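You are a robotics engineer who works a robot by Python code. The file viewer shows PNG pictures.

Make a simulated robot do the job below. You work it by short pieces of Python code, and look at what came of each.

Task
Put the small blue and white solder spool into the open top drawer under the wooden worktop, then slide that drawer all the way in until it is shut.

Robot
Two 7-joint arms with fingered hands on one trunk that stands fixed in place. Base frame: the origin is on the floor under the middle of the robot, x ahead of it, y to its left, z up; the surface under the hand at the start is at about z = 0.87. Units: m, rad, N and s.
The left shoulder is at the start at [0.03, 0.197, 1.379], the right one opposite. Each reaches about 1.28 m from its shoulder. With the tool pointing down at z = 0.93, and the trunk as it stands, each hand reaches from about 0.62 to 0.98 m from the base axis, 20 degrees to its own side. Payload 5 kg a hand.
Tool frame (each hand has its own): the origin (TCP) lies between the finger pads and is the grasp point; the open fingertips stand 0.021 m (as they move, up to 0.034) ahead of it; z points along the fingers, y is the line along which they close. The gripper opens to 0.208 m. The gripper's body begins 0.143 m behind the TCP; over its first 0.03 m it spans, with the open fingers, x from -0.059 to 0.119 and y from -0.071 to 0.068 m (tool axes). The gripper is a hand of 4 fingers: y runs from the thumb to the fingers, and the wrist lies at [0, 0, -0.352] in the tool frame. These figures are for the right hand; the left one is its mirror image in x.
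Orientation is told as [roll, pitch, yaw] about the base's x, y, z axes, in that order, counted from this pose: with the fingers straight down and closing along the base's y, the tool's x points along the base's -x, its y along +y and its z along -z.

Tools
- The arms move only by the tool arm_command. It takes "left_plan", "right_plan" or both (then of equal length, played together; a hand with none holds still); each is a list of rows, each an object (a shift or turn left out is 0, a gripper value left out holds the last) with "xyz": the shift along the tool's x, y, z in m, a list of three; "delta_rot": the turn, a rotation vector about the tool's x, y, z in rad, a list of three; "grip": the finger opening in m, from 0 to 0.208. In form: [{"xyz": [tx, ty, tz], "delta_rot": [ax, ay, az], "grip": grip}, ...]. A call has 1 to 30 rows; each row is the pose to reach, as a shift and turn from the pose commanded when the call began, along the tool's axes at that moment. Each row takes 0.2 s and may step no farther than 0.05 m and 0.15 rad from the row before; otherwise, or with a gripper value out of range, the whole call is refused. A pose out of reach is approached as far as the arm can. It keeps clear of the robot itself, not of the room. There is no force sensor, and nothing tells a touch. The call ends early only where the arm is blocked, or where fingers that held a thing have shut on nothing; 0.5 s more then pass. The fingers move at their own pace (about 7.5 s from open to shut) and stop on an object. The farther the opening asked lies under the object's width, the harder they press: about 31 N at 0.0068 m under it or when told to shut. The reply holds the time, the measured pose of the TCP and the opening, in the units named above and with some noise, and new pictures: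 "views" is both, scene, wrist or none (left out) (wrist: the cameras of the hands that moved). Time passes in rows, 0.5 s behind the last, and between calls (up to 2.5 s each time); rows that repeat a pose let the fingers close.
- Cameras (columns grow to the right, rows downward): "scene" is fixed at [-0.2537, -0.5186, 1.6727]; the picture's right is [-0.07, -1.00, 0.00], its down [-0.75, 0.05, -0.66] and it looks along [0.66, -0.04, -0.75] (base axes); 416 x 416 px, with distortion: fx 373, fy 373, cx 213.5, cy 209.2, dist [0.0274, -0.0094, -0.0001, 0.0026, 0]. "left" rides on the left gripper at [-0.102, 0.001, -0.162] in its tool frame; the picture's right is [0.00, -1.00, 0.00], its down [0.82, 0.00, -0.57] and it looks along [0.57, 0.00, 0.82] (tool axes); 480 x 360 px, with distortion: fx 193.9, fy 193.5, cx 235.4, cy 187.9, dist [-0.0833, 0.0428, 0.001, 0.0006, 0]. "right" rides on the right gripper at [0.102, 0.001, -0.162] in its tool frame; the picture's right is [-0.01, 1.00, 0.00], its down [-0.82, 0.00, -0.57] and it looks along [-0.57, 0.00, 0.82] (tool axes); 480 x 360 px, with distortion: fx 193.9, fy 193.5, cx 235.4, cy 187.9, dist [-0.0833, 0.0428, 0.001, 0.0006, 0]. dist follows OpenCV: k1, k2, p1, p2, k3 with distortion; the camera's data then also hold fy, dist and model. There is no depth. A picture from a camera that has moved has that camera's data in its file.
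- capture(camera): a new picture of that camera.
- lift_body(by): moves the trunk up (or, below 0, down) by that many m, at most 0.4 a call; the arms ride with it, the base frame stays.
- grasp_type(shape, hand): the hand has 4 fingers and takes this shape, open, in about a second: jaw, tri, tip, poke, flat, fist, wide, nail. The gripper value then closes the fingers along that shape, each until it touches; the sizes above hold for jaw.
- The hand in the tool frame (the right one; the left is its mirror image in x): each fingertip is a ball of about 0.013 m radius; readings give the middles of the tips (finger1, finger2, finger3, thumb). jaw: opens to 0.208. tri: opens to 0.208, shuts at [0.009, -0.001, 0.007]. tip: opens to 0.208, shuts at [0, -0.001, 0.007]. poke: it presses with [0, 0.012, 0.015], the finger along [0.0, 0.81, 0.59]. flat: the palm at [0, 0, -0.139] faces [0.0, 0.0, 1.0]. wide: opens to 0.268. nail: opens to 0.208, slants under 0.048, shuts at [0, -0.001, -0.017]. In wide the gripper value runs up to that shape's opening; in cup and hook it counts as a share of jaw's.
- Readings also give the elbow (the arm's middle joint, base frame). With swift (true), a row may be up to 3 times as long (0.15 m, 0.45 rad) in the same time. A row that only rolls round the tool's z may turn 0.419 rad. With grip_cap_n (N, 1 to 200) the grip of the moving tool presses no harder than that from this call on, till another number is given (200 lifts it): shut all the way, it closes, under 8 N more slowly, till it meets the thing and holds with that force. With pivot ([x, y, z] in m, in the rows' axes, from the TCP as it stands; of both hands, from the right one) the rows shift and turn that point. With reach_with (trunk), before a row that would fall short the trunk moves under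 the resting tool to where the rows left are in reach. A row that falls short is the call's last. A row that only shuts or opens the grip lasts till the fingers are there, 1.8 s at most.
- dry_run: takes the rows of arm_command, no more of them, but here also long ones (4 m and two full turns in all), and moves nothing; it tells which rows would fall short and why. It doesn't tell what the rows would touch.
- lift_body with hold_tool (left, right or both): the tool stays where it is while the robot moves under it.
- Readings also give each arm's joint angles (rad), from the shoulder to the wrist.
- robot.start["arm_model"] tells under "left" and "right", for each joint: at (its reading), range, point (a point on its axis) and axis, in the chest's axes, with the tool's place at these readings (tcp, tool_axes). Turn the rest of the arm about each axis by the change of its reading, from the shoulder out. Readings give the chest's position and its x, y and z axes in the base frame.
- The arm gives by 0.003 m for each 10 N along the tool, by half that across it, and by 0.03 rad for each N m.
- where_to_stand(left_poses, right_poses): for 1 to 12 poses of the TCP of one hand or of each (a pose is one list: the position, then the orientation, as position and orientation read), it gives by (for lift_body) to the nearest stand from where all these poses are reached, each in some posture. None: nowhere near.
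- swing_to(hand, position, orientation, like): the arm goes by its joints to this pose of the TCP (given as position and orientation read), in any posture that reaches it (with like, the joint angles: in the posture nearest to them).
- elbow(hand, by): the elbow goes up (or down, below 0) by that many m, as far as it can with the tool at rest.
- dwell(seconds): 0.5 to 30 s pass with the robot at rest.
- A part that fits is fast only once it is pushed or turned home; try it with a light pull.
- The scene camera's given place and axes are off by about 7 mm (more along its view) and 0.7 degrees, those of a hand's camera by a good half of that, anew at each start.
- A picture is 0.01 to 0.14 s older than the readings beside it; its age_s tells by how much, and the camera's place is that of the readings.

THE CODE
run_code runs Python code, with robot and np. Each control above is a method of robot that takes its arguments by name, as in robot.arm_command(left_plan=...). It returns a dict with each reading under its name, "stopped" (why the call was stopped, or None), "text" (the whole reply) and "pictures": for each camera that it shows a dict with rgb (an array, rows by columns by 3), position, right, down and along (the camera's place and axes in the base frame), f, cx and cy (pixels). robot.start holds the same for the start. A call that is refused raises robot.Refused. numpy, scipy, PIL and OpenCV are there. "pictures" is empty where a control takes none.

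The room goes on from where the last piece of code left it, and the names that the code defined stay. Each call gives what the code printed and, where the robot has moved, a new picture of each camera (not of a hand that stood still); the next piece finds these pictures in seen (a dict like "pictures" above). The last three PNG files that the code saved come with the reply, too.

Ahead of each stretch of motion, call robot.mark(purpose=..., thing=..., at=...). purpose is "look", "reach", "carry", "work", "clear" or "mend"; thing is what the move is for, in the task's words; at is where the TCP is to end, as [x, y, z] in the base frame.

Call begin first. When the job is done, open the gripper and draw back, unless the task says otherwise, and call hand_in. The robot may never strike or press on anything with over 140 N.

Request:
begin()

```text
The code runs in /workdir/runs/start0.
time_s: 0.0
left_position: [0.5524, -0.004, 1.0869]
left_orientation: [0.002, 0.002, 0.001]
left_finger_gap: 0.2078
left_shape: jaw
left_fingertips: [[-0.0368, 0.1172, 0.0083], [-0.0007, 0.1171, 0.0076], [0.037, 0.1166, 0.0087], [0.0004, -0.1199, 0.0061]]
left_joint angles: [-0.824, 0.703, -0.555, 2.032, 0.04, 0.611, 1.897]
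left_elbow: [0.2767, 0.0958, 1.7792]
right_position: [0.26, -0.8883, 1.113]
right_orientation: [0.001, 0.001, 0.0]
right_finger_gap: 0.2078
right_shape: jaw
right_fingertips: [[0.0367, 0.1164, 0.0091], [-0.0006, 0.1163, 0.0094], [-0.0365, 0.116, 0.0091], [0.0007, -0.1188, 0.0065]]
right_joint angles: [1.689, 0.463, 0.668, 1.511, -0.524, 0.984, -2.456]
right_elbow: [0.0264, -0.5686, 1.6838]
trunk travel left (down, up): [-0.231, 0.259]
chest position: [0.0037, -0.0039, 1.3765]
chest axes: [[1.0, -0.0004, -0.0024], [0.0004, 1.0, 0.0031], [0.0024, -0.0031, 1.0]]
at 0 s; pictures: scene, right, left
```

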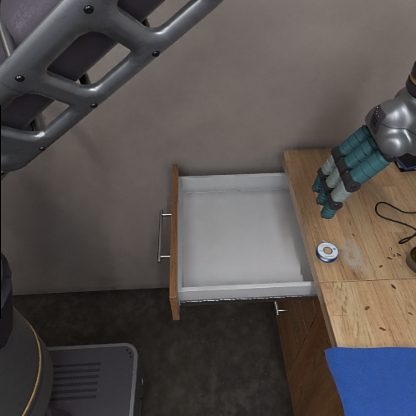

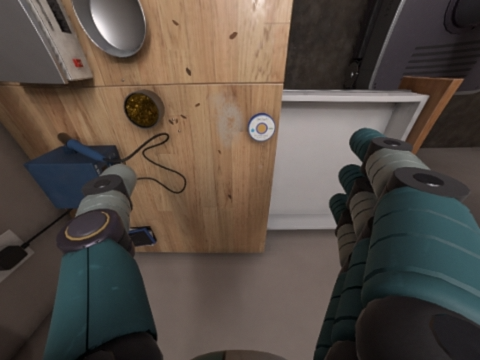

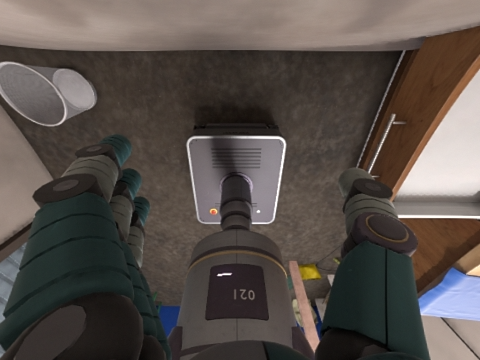

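```python
from PIL import Image
import cv2
S=robot.start
print(S.keys())
for k,p in S['pictures'].items():
    print(k,{a:(b if a!='rgb' else b.shape) for a,b in p.items()})
print(S['arm_model'])
def sv(p,name,scale=3,box=None):
    im=Image.fromarray(p['rgb'].astype(np.uint8))
    if box: im=im.crop(box)
    im=im.resize((int(im.width*scale),int(im.height*scale)),Image.BICUBIC); im.save(name)
P0=S['pictures']
sv(P0['scene'],'scene.png',3);sv(P0['right'],'right.png',3);sv(P0['left'],'left.png',3)
```

```text
dict_keys(['stopped', 'text', 'time_s', 'left_position', 'left_orientation', 'left_finger_gap', 'left_shape', 'left_fingertips', 'left_joint angles', 'left_elbow', 'right_position', 'right_orientation', 'right_finger_gap', 'right_shape', 'right_fingertips', 'right_joint angles', 'right_elbow', 'trunk travel left (down, up)', 'chest position', 'chest axes', 'pictures', 'arm_model'])
scene {'position': array([-0.2537, -0.5186,  1.6727]), 'right': array([-0.0656, -0.9978,  0.    ]), 'down': array([-0.7492,  0.0493, -0.6605]), 'along': array([ 0.659 , -0.0434, -0.7509]), 'f': 373.0, 'cx': 213.5, 'cy': 209.2, 'fy': 373.0, 'dist': array([ 0.0274, -0.0094, -0.0001,  0.0026,  0.    ]), 'model': 'radial', 'age_s': 0.075, 'rgb': (416, 416, 3)}
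right {'position': array([ 0.1595, -0.8881,  1.2751]), 'right': array([5.8e-03, 1.0e+00, 8.0e-04]), 'down': array([ 0.8215, -0.0052,  0.5702]), 'along': array([ 0.5702, -0.0026, -0.8215]), 'f': 193.9, 'cx': 235.4, 'cy': 187.9, 'fy': 193.5, 'dist': array([-0.0833,  0.0428,  0.001 ,  0.0006,  0.    ]), 'model': 'radial', 'age_s': 0.083, 'rgb': (360, 480, 3)}
left {'position': array([ 0.6548, -0.0028,  1.2475]), 'right': array([ 4.4e-03, -1.0e+00, -9.0e-04]), 'down': array([-0.8205, -0.0041,  0.5716]), 'along': array([-0.5716, -0.0018, -0.8205]), 'f': 193.9, 'cx': 235.4, 'cy': 187.9, 'fy': 193.5, 'dist': array([-0.0833,  0.0428,  0.001 ,  0.0006,  0.    ]), 'model': 'radial', 'age_s': 0.087, 'rgb': (360, 480, 3)}
{'left': {'at': [-0.8238, 0.70424, -0.55414, 2.03174, 0.03927, 0.61104, 1.89735], 'range': [[-2.25147, 2.25147], [-1.46608, 2.05949], [-2.56563, 2.56563], [0.03491, 2.56563], [-2.86234, 2.86234], [-2.00713, 2.00713], [-3.00197, 3.00197]], 'point': [[0.0271, 0.1395, -0.1658], [0.0267, 0.2011, 0.0012], [0.0895, 0.175, 0.1275], [0.2718, 0.101, 0.4019], [0.3818, 0.0615, 0.3115], [0.5459, 0.0049, 0.0665], [0.5462, 0.0046, -0.0035]], 'axis': [[-0.0022, 0.3458, 0.9383], [0.7342, 0.6376, -0.2332], [-0.4378, 0.1822, -0.8804], [0.3513, 0.9361, 0.019], [-0.5464, 0.1885, 0.816], [0.3211, 0.947, -0.0037], [-0.0037, 0.0052, 1.0]], 'slides': [False, False, False, False, False, False, False], 'tcp': [0.5472, 0.0031, -0.2857], 'tool_axes': [[-1.0, 0.0004, -0.0037], [0.0004, 1.0, -0.0052], [0.0037, -0.0052, -1.0]]}, 'right': {'at': [1.68965, 0.46269, 0.66881, 1.5118, -0.52395, 0.98419, -2.45533], 'range': [[-2.25147, 2.25147], [-1.46608, 2.05949], [-2.56563, 2.56563], [0.03491, 2.56563], [-2.86234, 2.86234], [-2.00713, 2.00713], [-3.00197, 3.00197]], 'point': [[0.0271, -0.1321, -0.165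], [0.0267, -0.1927, 0.0024], [0.0189, -0.2961, 0.1015], [0.0236, -0.5637, 0.3074], [0.0947, -0.6846, 0.2611], [0.2538, -0.879, 0.0964], [0.254, -0.8793, 0.0264]], 'axis': [[0.0022, 0.34, -0.9404], [0.993, -0.1116, -0.038], [-0.0546, -0.7211, 0.6907], [0.8439, 0.3364, 0.418], [0.5296, -0.6471, -0.5484], [0.7737, 0.6336, -0.0005], [0.0036, -0.0052, -1.0]], 'slides': [False, False, False, False, False, False, False], 'tcp': [0.255, -0.8808, -0.2557], 'tool_axes': [[-1.0, 0.0, -0.0036], [0.0, 1.0, -0.0052], [0.0036, -0.0052, -1.0]]}}
at 0 s; pictures: scene.png, right.png, left.png
```

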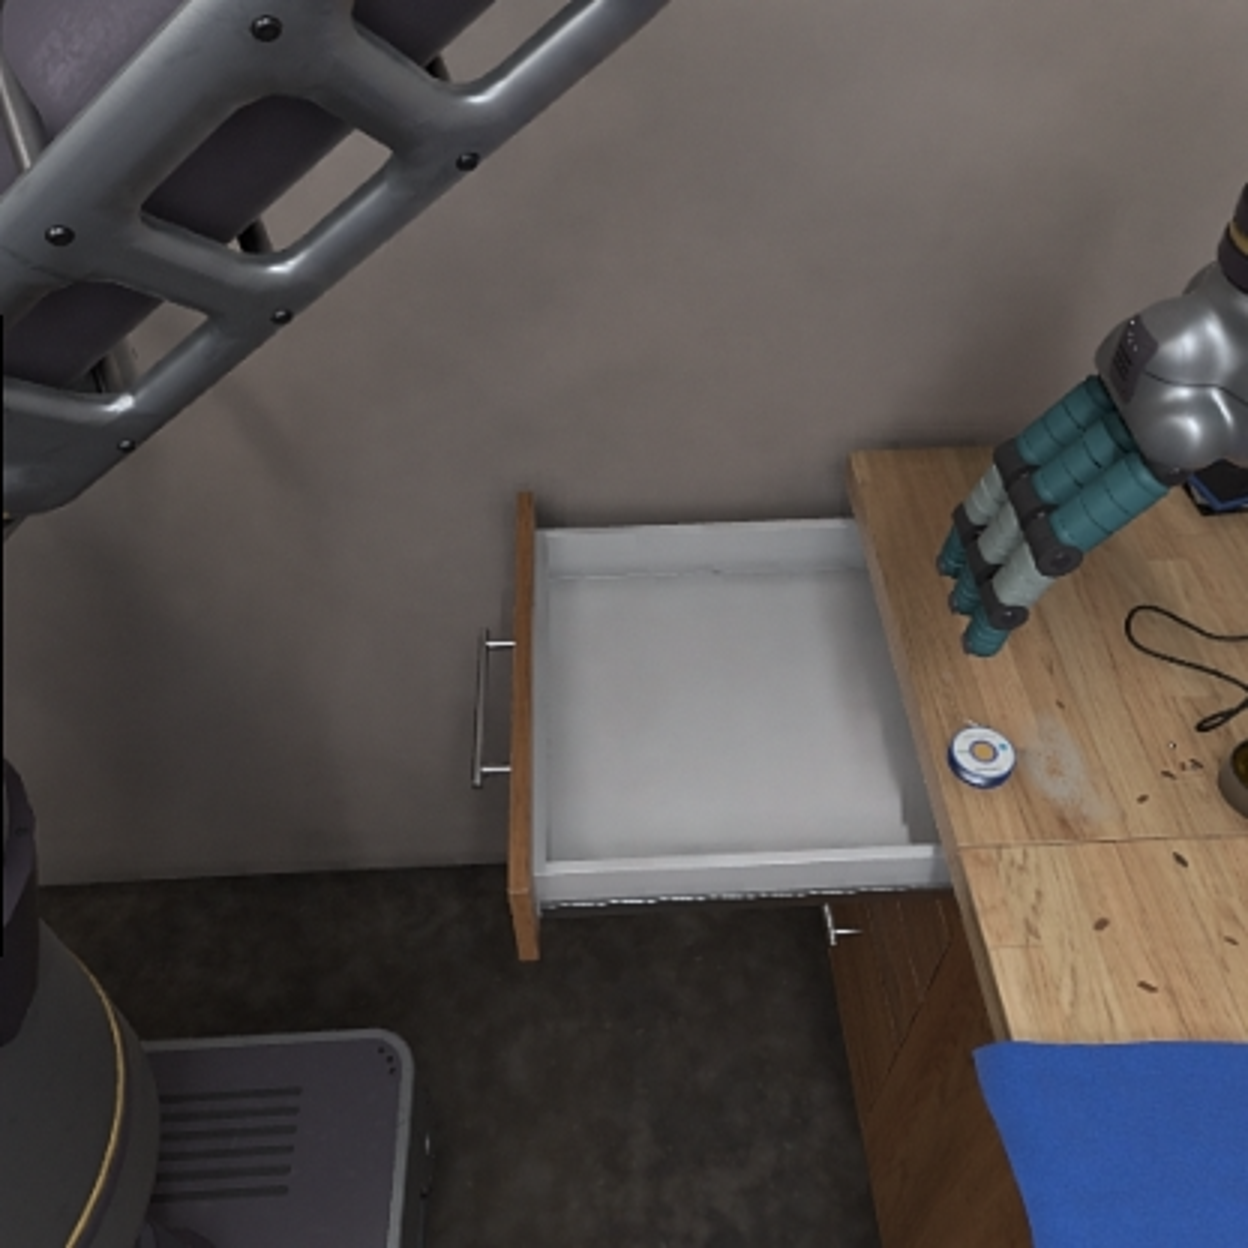

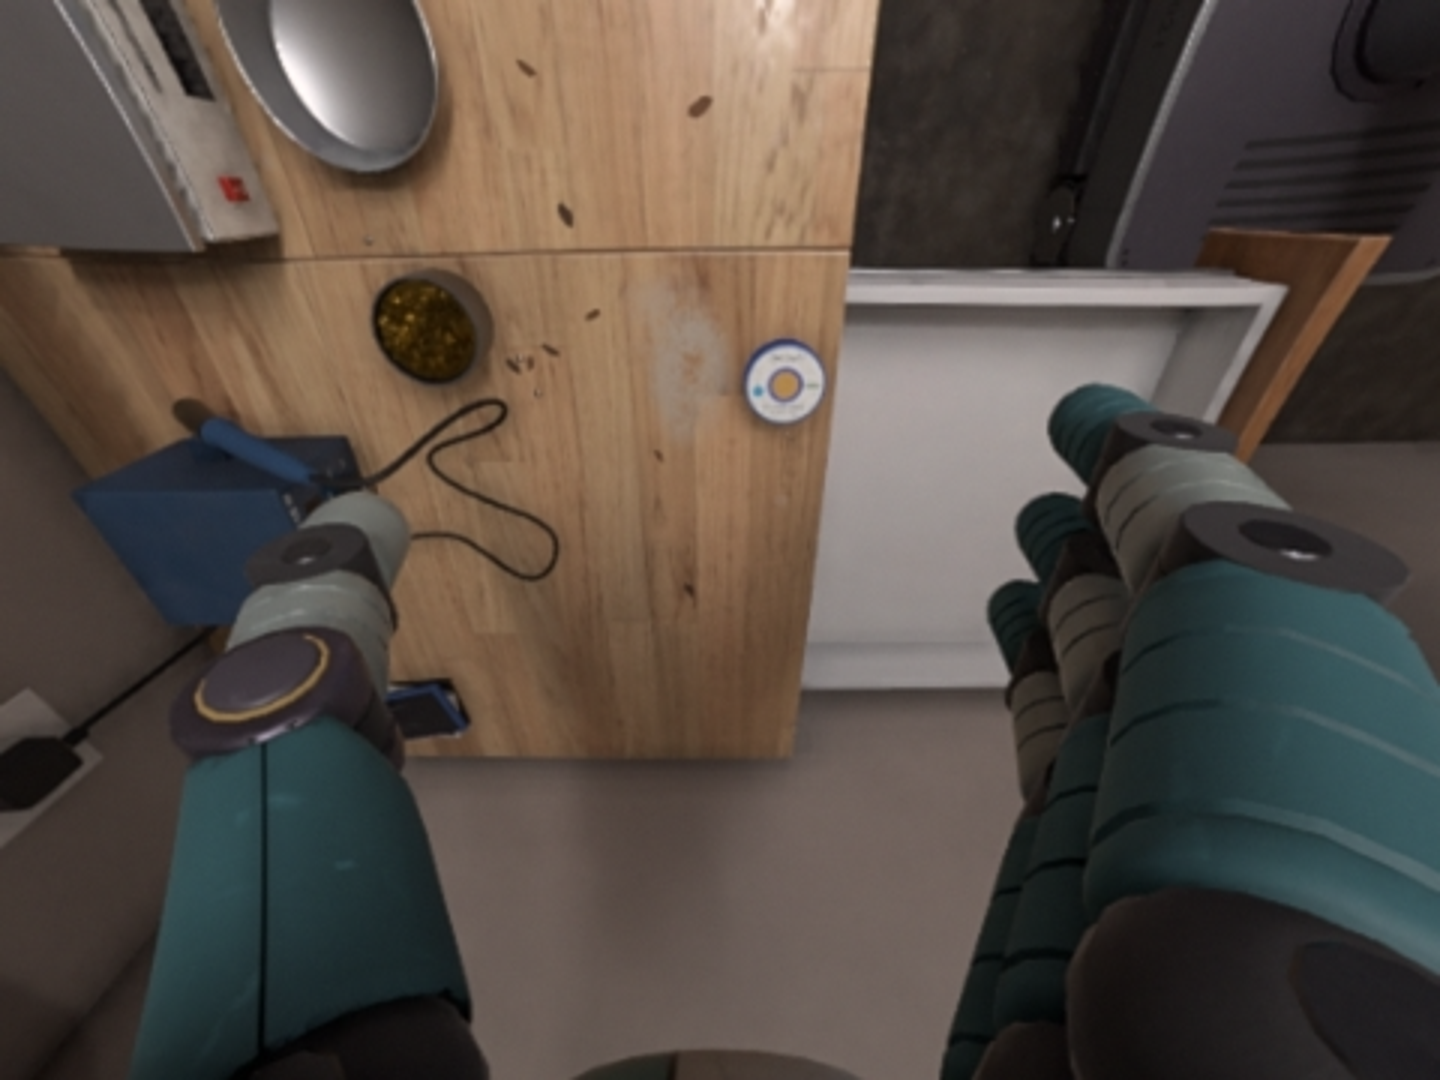

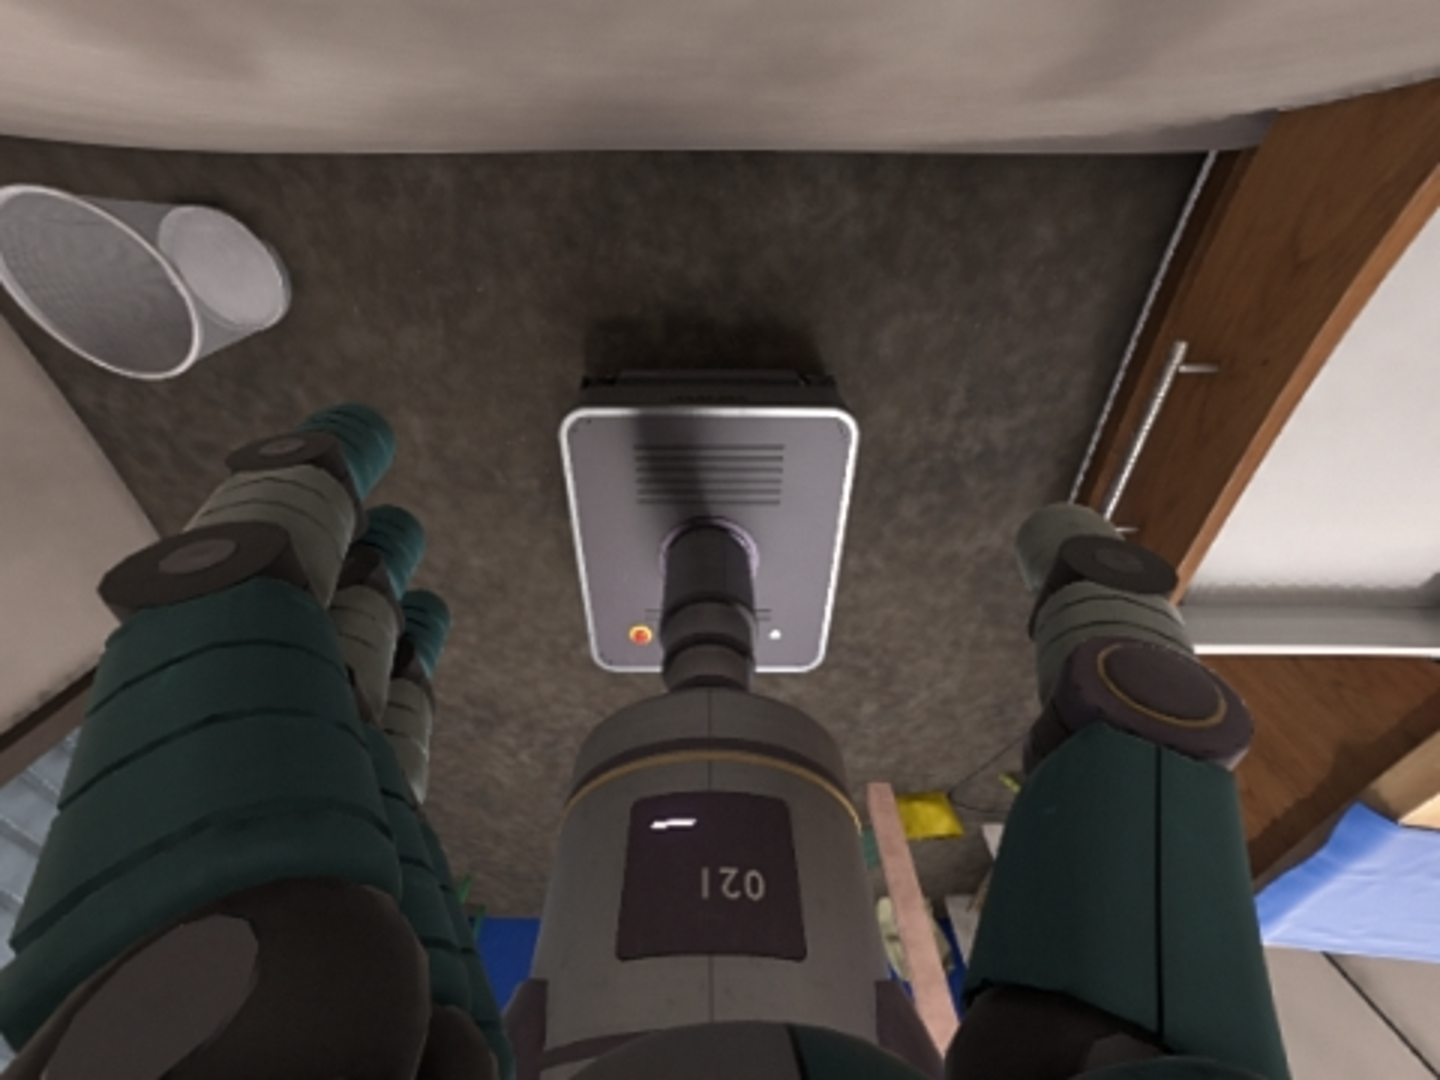

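```python
def ray(p,u,v):
    K=np.array([[p['f'],0,p['cx']],[0,p['fy'],p['cy']],[0,0,1]])
    x,y=cv2.undistortPoints(np.array([[[u,v]]],float),K,np.array(p['dist'],float))[0,0]
    d=p['along']+x*p['right']+y*p['down']
    return np.array(p['position']),d/np.linalg.norm(d)
def onz(p,u,v,z):
    o,d=ray(p,u,v); return o+d*(z-o[2])/d[2]
def tri(*obs):
    A=np.zeros((3,3));b=np.zeros(3);R=[]
    for p,u,v in obs:
        o,d=ray(p,u,v);M=np.eye(3)-np.outer(d,d);A+=M;b+=M@o;R.append((o,M))
    X=np.linalg.solve(A,b)
    return X.round(4),[round(float(np.linalg.norm(M@(X-o))),4) for o,M in R]
def proj(p,X):
    K=np.array([[p['f'],0,p['cx']],[0,p['fy'],p['cy']],[0,0,1]])
    X=np.atleast_2d(X)-p['position']
    C=np.stack([X@p['right'],X@p['down'],X@p['along']],1)
    return cv2.projectPoints(C,np.zeros(3),np.zeros(3),K,np.array(p['dist'],float))[0][:,0]
s,r,l=P0['scene'],P0['right'],P0['left']
def q(a,b): return ((a+.5)/3-.5,(b+.5)/3-.5)
print('spool',tri((s,*q(982,751)),(r,*q(786,385))))
print('top corner far',tri((s,*q(851,452)),(r,*q(793,757))))
print('seam',tri((s,*q(961,847)),(r,*q(850,248))))
print('knot',tri((s,*q(1101,924)),(r,*q(700,106))))
print('knot',tri((s,*q(1181,860)),(r,*q(566,214))))
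print('knot',tri((s,*q(1148,987)),(r,*q(527,68))))
print('knot',tri((s,*q(1142,799)),(r,*q(593,315))))
print('front near top outer',tri((s,*q(509,891)),(r,*q(1391,236))))
print('box near top inner',tri((s,*q(546,863)),(r,*q(1260,305))))
print('handle far end',tri((s,*q(485,630)),(l,*q(1181,343))))
print('handle far post',tri((s,*q(514,645)),(l,*q(1216,369))))
sv(s,'a.png',10,(295,220,365,285));sv(r,'b.png',10,(225,90,305,160))
```

```text
spool (array([ 0.2758, -0.8384,  0.8959]), [0.0032, 0.0032])
top corner far (array([ 0.6604, -0.8023,  0.9005]), [0.0009, 0.0009])
seam (array([ 0.1954, -0.8029,  0.8797]), [0.0033, 0.0033])
knot (array([ 0.125 , -0.8938,  0.8739]), [0.0027, 0.0027])
knot (array([ 0.177 , -0.9766,  0.8708]), [0.0032, 0.0032])
knot (array([ 0.107 , -0.9877,  0.771 ]), [0.0238, 0.0238])
knot (array([ 0.2358, -0.9665,  0.871 ]), [0.0038, 0.0038])
front near top outer (array([ 0.198 , -0.439 ,  0.8415]), [0.0008, 0.0008])
box near top inner (array([ 0.2405, -0.4674,  0.8105]), [0.0017, 0.0017])
handle far end (array([ 0.5468, -0.3987,  0.7648]), [0.0056, 0.0056])
handle far post (array([ 0.5248, -0.4328,  0.7672]), [0.0019, 0.0019])
at 0 s; pictures: a.png, b.png
```

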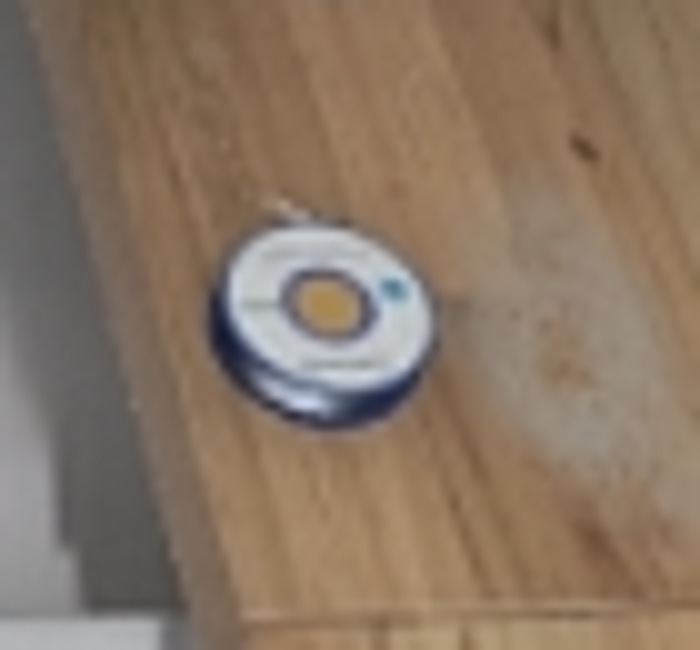

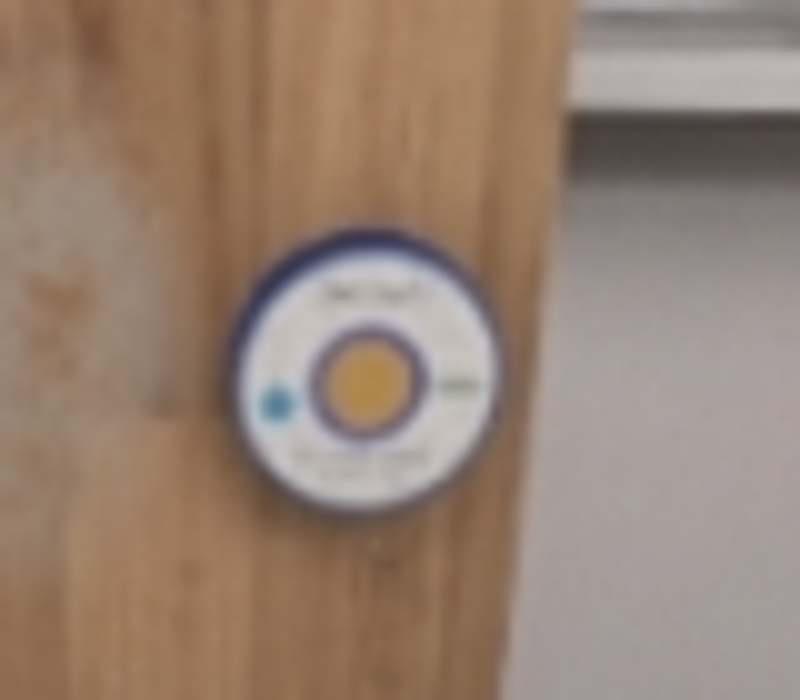

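```python
# average a few stills for less grain
def still(cam,n=6):
    ps=[robot.capture(camera=cam)['pictures'][cam] for _ in range(n)]
    p=dict(ps[0]); p['rgb']=np.mean([x['rgb'].astype(float) for x in ps],0)
    for k in ('position','right','down','along'): p[k]=np.mean([x[k] for x in ps],0)
    return p
s,r,l=still('scene'),still('right'),still('left')
def z10(x,y,ox,oy): return (ox+(x+.5)/10-.5, oy+(y+.5)/10-.5)
for z in (0.888,0.894):
    print(z,[onz(r,*z10(a,b,225,90),z).round(4) for a,b in [(369,383),(232,383),(506,383),(372,243),(365,519)]])
    print(z,[onz(s,*z10(a,b,295,220),z).round(4) for a,b in [(328,305),(220,290),(438,320),(320,217),(338,395)]])
print('bottom rim scene',onz(s,*z10(330,431,295,220),0.872))
print('wall/floor scene',onz(s,*q(100,884),0),onz(s,*q(480,865),0))
print('wall/floor left',onz(l,*q(300,152),0),onz(l,*q(700,151),0),onz(l,*q(1100,153),0))
def g(p,gam=0.6):
    p=dict(p);p['rgb']=255*(p['rgb']/255.)**gam;return p
sv(g(s),'a.png',6,(145,140,355,350));sv(g(l),'b.png',5,(320,10,480,330));sv(g(s),'c.png',8,(250,270,370,416))
```

```text
0.888 [array([ 0.2808, -0.836 ,  0.888 ]), array([ 0.2808, -0.8636,  0.888 ]), array([ 0.2808, -0.8083,  0.888 ]), array([ 0.2531, -0.8372,  0.888 ]), array([ 0.3098, -0.8349,  0.888 ])]
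0.888 [array([ 0.2778, -0.8438,  0.888 ]), array([ 0.2841, -0.8177,  0.888 ]), array([ 0.2715, -0.8702,  0.888 ]), array([ 0.3052, -0.8491,  0.888 ]), array([ 0.2508, -0.8389,  0.888 ])]
0.894 [array([ 0.279 , -0.8368,  0.894 ]), array([ 0.2789, -0.864 ,  0.894 ]), array([ 0.2789, -0.8095,  0.894 ]), array([ 0.2517, -0.838 ,  0.894 ]), array([ 0.3075, -0.8358,  0.894 ])]
0.894 [array([ 0.2737, -0.8413,  0.894 ]), array([ 0.28  , -0.8154,  0.894 ]), array([ 0.2675, -0.8675,  0.894 ]), array([ 0.3009, -0.8466,  0.894 ]), array([ 0.2469, -0.8365,  0.894 ])]
bottom rim scene [ 0.25049145 -0.84052934  0.872     ]
wall/floor scene [0.71241227 0.31540223 0.        ] [ 0.70512158 -0.30997034  0.        ]
wall/floor left [0.69009775 0.73166334 0.        ] [0.68918373 0.01163915 0.        ] [ 0.69404671 -0.70672885  0.        ]
at 0 s; pictures: a.png, b.png, c.png
```

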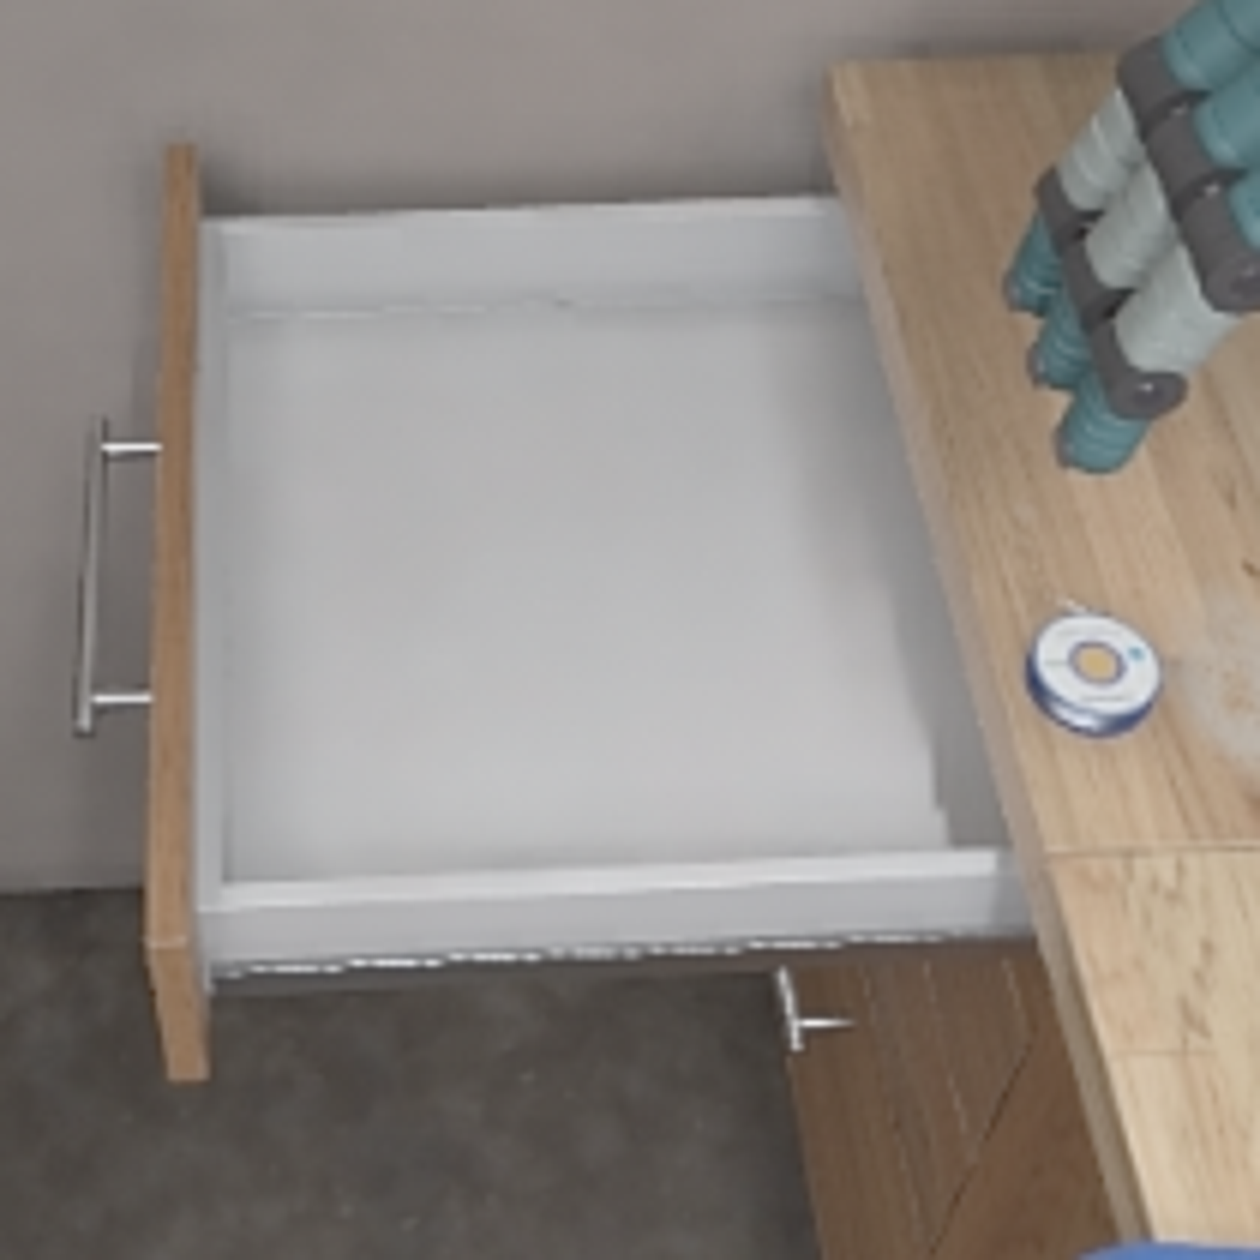

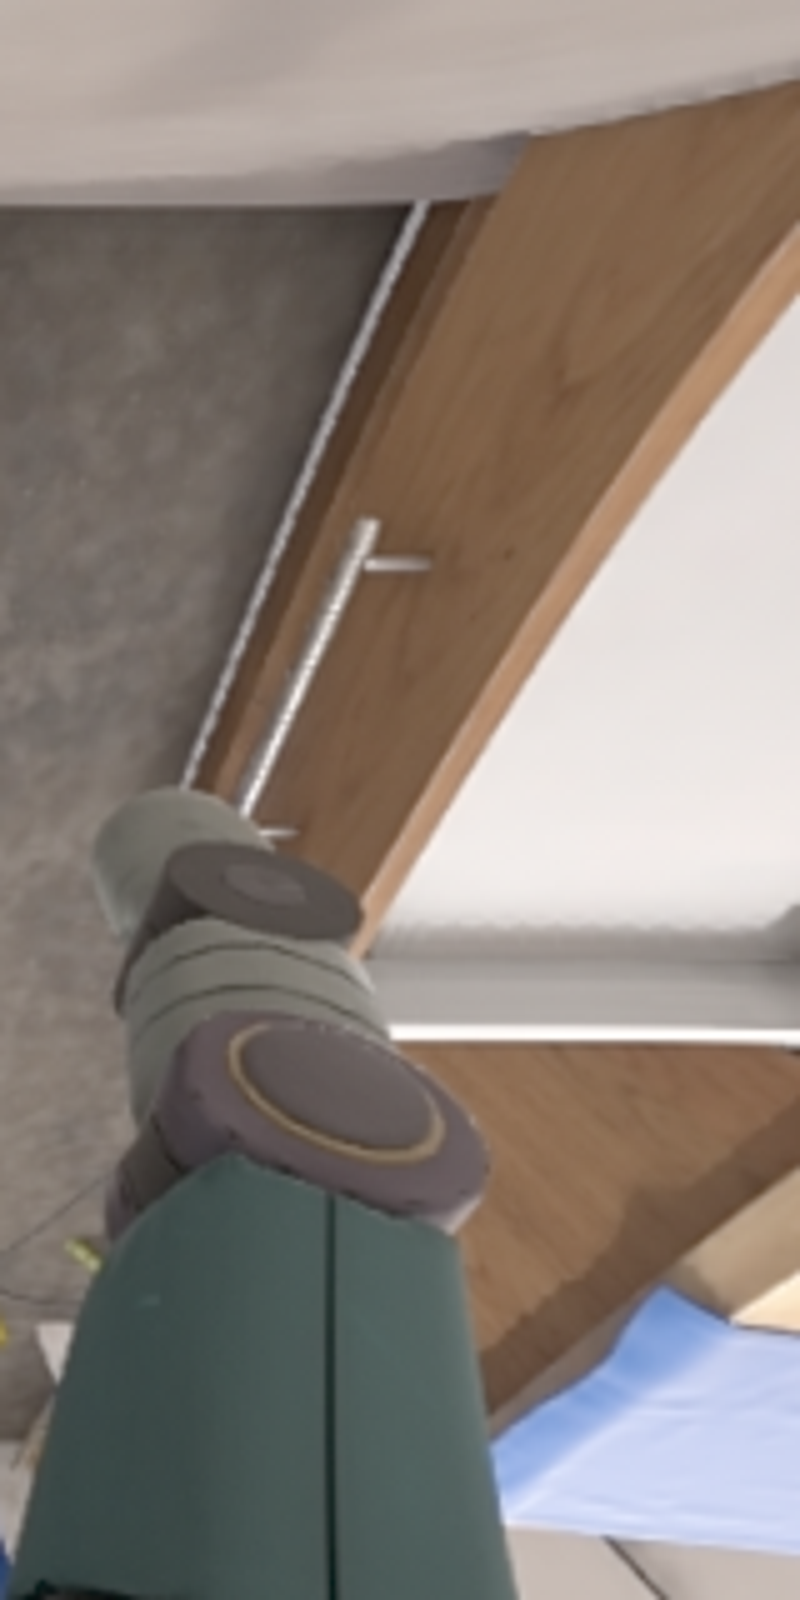

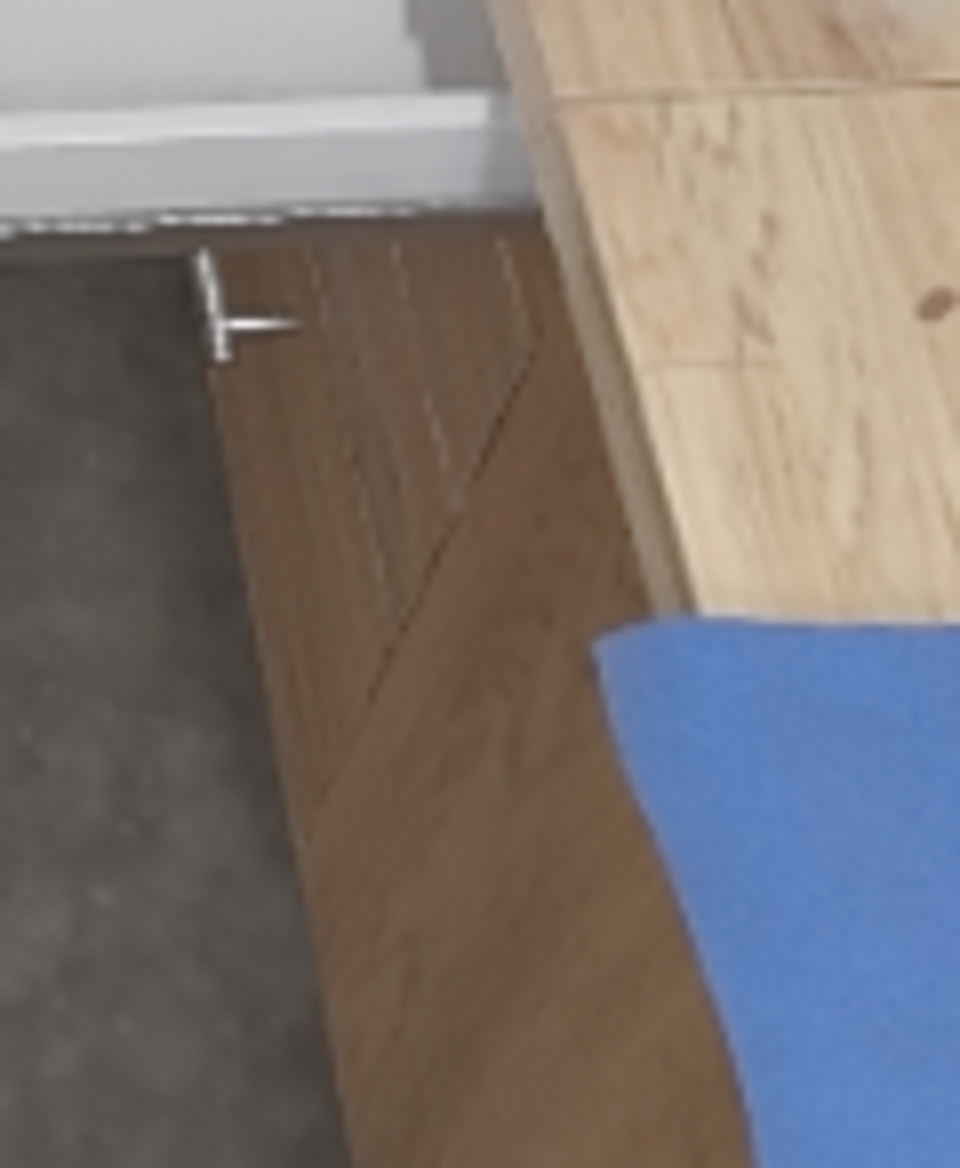

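```python
def onax(p,u,v,ax,val):
    o,d=ray(p,u,v); return (o+d*(val-o[ax])/d[ax]).round(4)
def zz(x,y,k,ox,oy): return (ox+(x+.5)/k-.5, oy+(y+.5)/k-.5)
A=lambda x,y: zz(x,y,6,145,140); B=lambda x,y: zz(x,y,5,320,10); C=lambda x,y: zz(x,y,8,250,270)
def line_y(*obs):  # line parallel to y: intersect in x-z
    M=[];b=[]
    for p,u,v in obs:
        o,d=ray(p,u,v); n=np.array([d[2],-d[0]]);n/=np.linalg.norm(n);M.append(n);b.append(n@o[[0,2]])
    return np.linalg.lstsq(np.array(M),np.array(b),rcond=None)[0].round(4)
print('near wall inner top',line_y((s,*A(600,865)),(r,*q(1000,305)),(l,*B(600,1026))), line_y((r,*q(1000,305)),(l,*B(600,1026))))
print('near wall floor from left',[onax(l,*B(600,959),0,x) for x in (0.238,0.243)])
for z in (0.80,0.81):
    a=onax(s,*A(500,222),2,z); print('far top',a,'floor',onax(s,*A(500,307),0,a[0]))
    a=onax(r,*q(900,680),2,z); print('far top r',a,'floor',onax(r,*q(900,643),0,a[0]))
print('seam',[onax(s,*C(*p),0,0.195) for p in [(535,350),(465,505),(400,635),(320,805)]])
print('lower handle',onax(s,*C(298,324),0,0.36),onax(s,*C(218,325),0,0.36))
print('handle posts',tri((s,*A(160,447)),(l,*B(430,565))),tri((s,*A(152,698)),(l,*B(298,832))),tri((s,*A(96,449)),(l,*B(355,563))))
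print('front far top',onax(s,*A(166,146),2,0.84),onax(s,*A(195,146),2,0.84),'near',onax(s,*A(147,943),2,0.84),onax(s,*A(187,943),2,0.84),'bottom',onax(s,*A(168,1081),0,0.198))
print('worktop edge',[onax(s,*p,2,0.872) for p in (A(832,66),A(1048,853),C(700,615))],[onax(r,*p,2,0.872) for p in (q(793,757),q(850,248),q(878,5))])
print('side dir',onax(s,*A(230,884),2,0.81),onax(s,*A(990,848),2,0.81),onax(r,*q(850,303),2,0.81),onax(r,*q(1255,305),2,0.81))
print('worktop under',onax(s,*C(655,615),1,-0.806))
```

```text
near wall inner top [0.2435 0.8026] [0.2438 0.8031]
near wall floor from left [array([ 0.238 , -0.7327,  0.727 ]), array([ 0.243 , -0.7239,  0.7332])]
far top [ 0.6552 -0.6272  0.8   ] floor [ 0.6552 -0.6292  0.7314]
far top r [ 0.6549 -0.6654  0.8   ] floor [ 0.6549 -0.6482  0.7364]
far top [ 0.6448 -0.6259  0.81  ] floor [ 0.6448 -0.6279  0.7422]
far top r [ 0.6444 -0.6701  0.81  ] floor [ 0.6444 -0.6533  0.7478]
seam [array([ 0.195 , -0.8328,  0.7045]), array([ 0.195 , -0.8328,  0.5752]), array([ 0.195 , -0.8301,  0.4471]), array([ 0.195 , -0.8281,  0.2428])]
lower handle [ 0.36   -0.8296  0.3899] [ 0.36   -0.792   0.3936]
handle posts (array([ 0.5256, -0.4334,  0.7686]), [0.0024, 0.0024]) (array([ 0.3672, -0.4322,  0.7687]), [0.0004, 0.0004]) (array([ 0.5265, -0.3981,  0.7668]), [0.004, 0.004])
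front far top [ 0.6863 -0.4429  0.84  ] [ 0.6853 -0.4589  0.84  ] near [ 0.1979 -0.4386  0.84  ] [ 0.1968 -0.455   0.84  ] bottom [ 0.198  -0.4366  0.7113]
worktop edge [array([ 0.6915, -0.8118,  0.872 ]), array([ 0.1977, -0.8058,  0.872 ]), array([ 0.04  , -0.8033,  0.872 ])] [array([ 0.7   , -0.7958,  0.872 ]), array([ 0.1988, -0.799 ,  0.872 ]), array([ 0.0858, -0.7991,  0.872 ])]
side dir [ 0.24   -0.4713  0.81  ] [ 0.2367 -0.8034  0.81  ] [ 0.2425 -0.7807  0.81  ] [ 0.2419 -0.4693  0.81  ]
worktop under [ 0.0565 -0.806   0.829 ]
at 0 s; pictures: none, as the robot has not moved
```

```python
from scipy.spatial.transform import Rotation as Rot, Slerp
from scipy.interpolate import CubicSpline, PchipInterpolator
R0=np.diag([-1.,1,-1])
def RR(rpy): return Rot.from_euler('xyz',rpy).as_matrix()@R0
cmd={h:(np.array(S[h+'_position']),RR([0,0,0])) for h in ('left','right')}
def rows(h,poses):
    p0,Q0=cmd[h];out=[]
    for p,Q,gp in poses:
        d={'xyz':(Q0.T@(np.array(p)-p0)).tolist(),'delta_rot':Rot.from_matrix(Q0.T@Q).as_rotvec().tolist()}
        if gp is not None:d['grip']=float(gp)
        out.append(d)
    return out
def dry(h,L):
    x=robot.dry_run(**{h+'_plan':rows(h,[(p,RR(np.radians(o)),None) for p,o in L])});print(x['text']);return x
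print(RR(np.radians([-45,0,0]))[:,2])
base=[((0.28,-0.837,0.95),(0,0,0)),((0.28,-0.837,0.895),(0,0,0)),((0.28,-0.837,0.94),(0,0,0)),((0.42,-0.65,0.93),(0,0,0)),((0.42,-0.65,0.76),(0,0,0)),((0.43,-0.6,0.92),(-10,0,0))]
for th in (30,45):
    x=dry('right',base+[((0.44,-0.36,0.9),(-th,0,0)),((0.44,-0.36,0.78),(-th,0,0)),((0.44,-0.55,0.78),(-th,0,0)),((0.44,-0.78,0.78),(-th,0,0))])
print(x.keys())
x=dry('left',[((0.44,-0.34,0.78),(-55,0,0)),((0.44,-0.55,0.78),(-55,0,0)),((0.44,-0.78,0.78),(-55,0,0))])
```

```text
[ 0.         -0.70710678 -0.70710678]
every row is in reach
right fingertips at the last pose, as now bent (base frame): [[0.402, -0.682, 0.716], [0.439, -0.682, 0.716], [0.476, -0.682, 0.716], [0.439, -0.884, 0.836]]
every row is in reach
right fingertips at the last pose, as now bent (base frame): [[0.402, -0.703, 0.694], [0.439, -0.703, 0.694], [0.476, -0.703, 0.694], [0.439, -0.867, 0.862]]
dict_keys(['stopped', 'text', 'every row is in reach', 'right fingertips at the last pose, as now bent (base frame)', 'pictures'])
every row is in reach
left fingertips at the last pose, as now bent (base frame): [[0.476, -0.718, 0.681], [0.439, -0.718, 0.681], [0.402, -0.718, 0.681], [0.439, -0.852, 0.877]]
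at 0 s; pictures: scene
```

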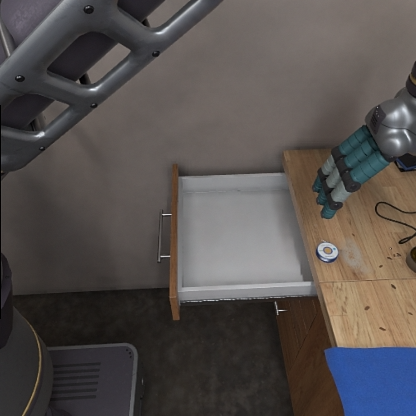

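```python
def go(h,poses,**kw):
    x=robot.arm_command(**{h+'_plan':rows(h,poses)},**kw)
    cmd[h]=(np.array(poses[-1][0],float),poses[-1][1])
    print('stopped:',x['stopped']);
    for k in x:
        if k.startswith(h) or k in('time_s','chest position'): print(k,x[k])
    return x
def ease(n): 
    t=np.arange(1,n+1)/n; return t*t*(3-2*t)
p0,Q=cmd['right'];tg=np.array([0.280,-0.837,0.945])
robot.mark(purpose='reach',thing='solder spool',at=[0.280,-0.837,0.902])
n=18
x=go('right',[(p0+(tg-p0)*e,Q,0.085) for e in ease(n)])
print(x['text'])
```

```text
stopped: None
time_s 4.8
right_position [0.2779, -0.8347, 0.9458]
right_orientation [0.001, 0.001, 0.0]
right_finger_gap 0.084
right_shape jaw
right_fingertips [[0.0371, 0.0547, 0.0081], [0.0002, 0.0548, 0.0075], [-0.0367, 0.0555, 0.0078], [-0.0002, -0.0573, 0.0058]]
right_joint angles [1.578, 0.623, 0.538, 1.662, -0.705, 0.709, -2.25]
right_elbow [0.0487, -0.6142, 1.6166]
right joints allow a turn about the tool's z of [6.283, -0.873]
chest position [0.0035, -0.0038, 1.376]
time_s: 4.8
left_position: [0.5523, -0.0036, 1.0866]
left_orientation: [0.002, 0.002, 0.001]
left_finger_gap: 0.2078
left_shape: jaw
left_fingertips: [[-0.0368, 0.1172, 0.0083], [-0.0007, 0.1171, 0.0076], [0.037, 0.1166, 0.0087], [0.0004, -0.1199, 0.0061]]
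left_joint angles: [-0.824, 0.705, -0.555, 2.03, 0.038, 0.614, 1.897]
left_elbow: [0.2777, 0.0938, 1.7777]
right_position: [0.2779, -0.8347, 0.9458]
right_orientation: [0.001, 0.001, 0.0]
right_finger_gap: 0.084
right_shape: jaw
right_fingertips: [[0.0371, 0.0547, 0.0081], [0.0002, 0.0548, 0.0075], [-0.0367, 0.0555, 0.0078], [-0.0002, -0.0573, 0.0058]]
right_joint angles: [1.578, 0.623, 0.538, 1.662, -0.705, 0.709, -2.25]
right_elbow: [0.0487, -0.6142, 1.6166]
right joints allow a turn about the tool's z of: [6.283, -0.873]
trunk travel left (down, up): [-0.231, 0.259]
chest position: [0.0035, -0.0038, 1.376]
chest axes: [[1.0, 0.0, -0.0024], [0.0, 1.0, 0.003], [0.0024, -0.003, 1.0]]
at 5 s; pictures: scene, right
```

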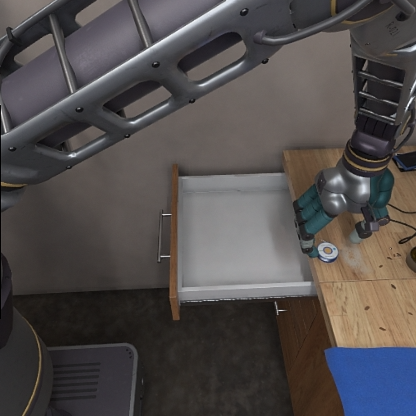

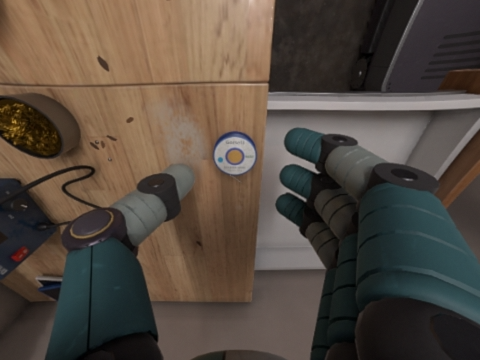

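```python
r1=still('right');s1=still('scene')
print(r1['position'])
sv(r1,'a.png',3);sv(r1,'b.png',10,(195,115,275,195));sv(s1,'c.png',7,(270,130,416,290))
```

```text
[ 0.1767 -0.8355  1.1091]
at 5 s; pictures: a.png, b.png, c.png
```

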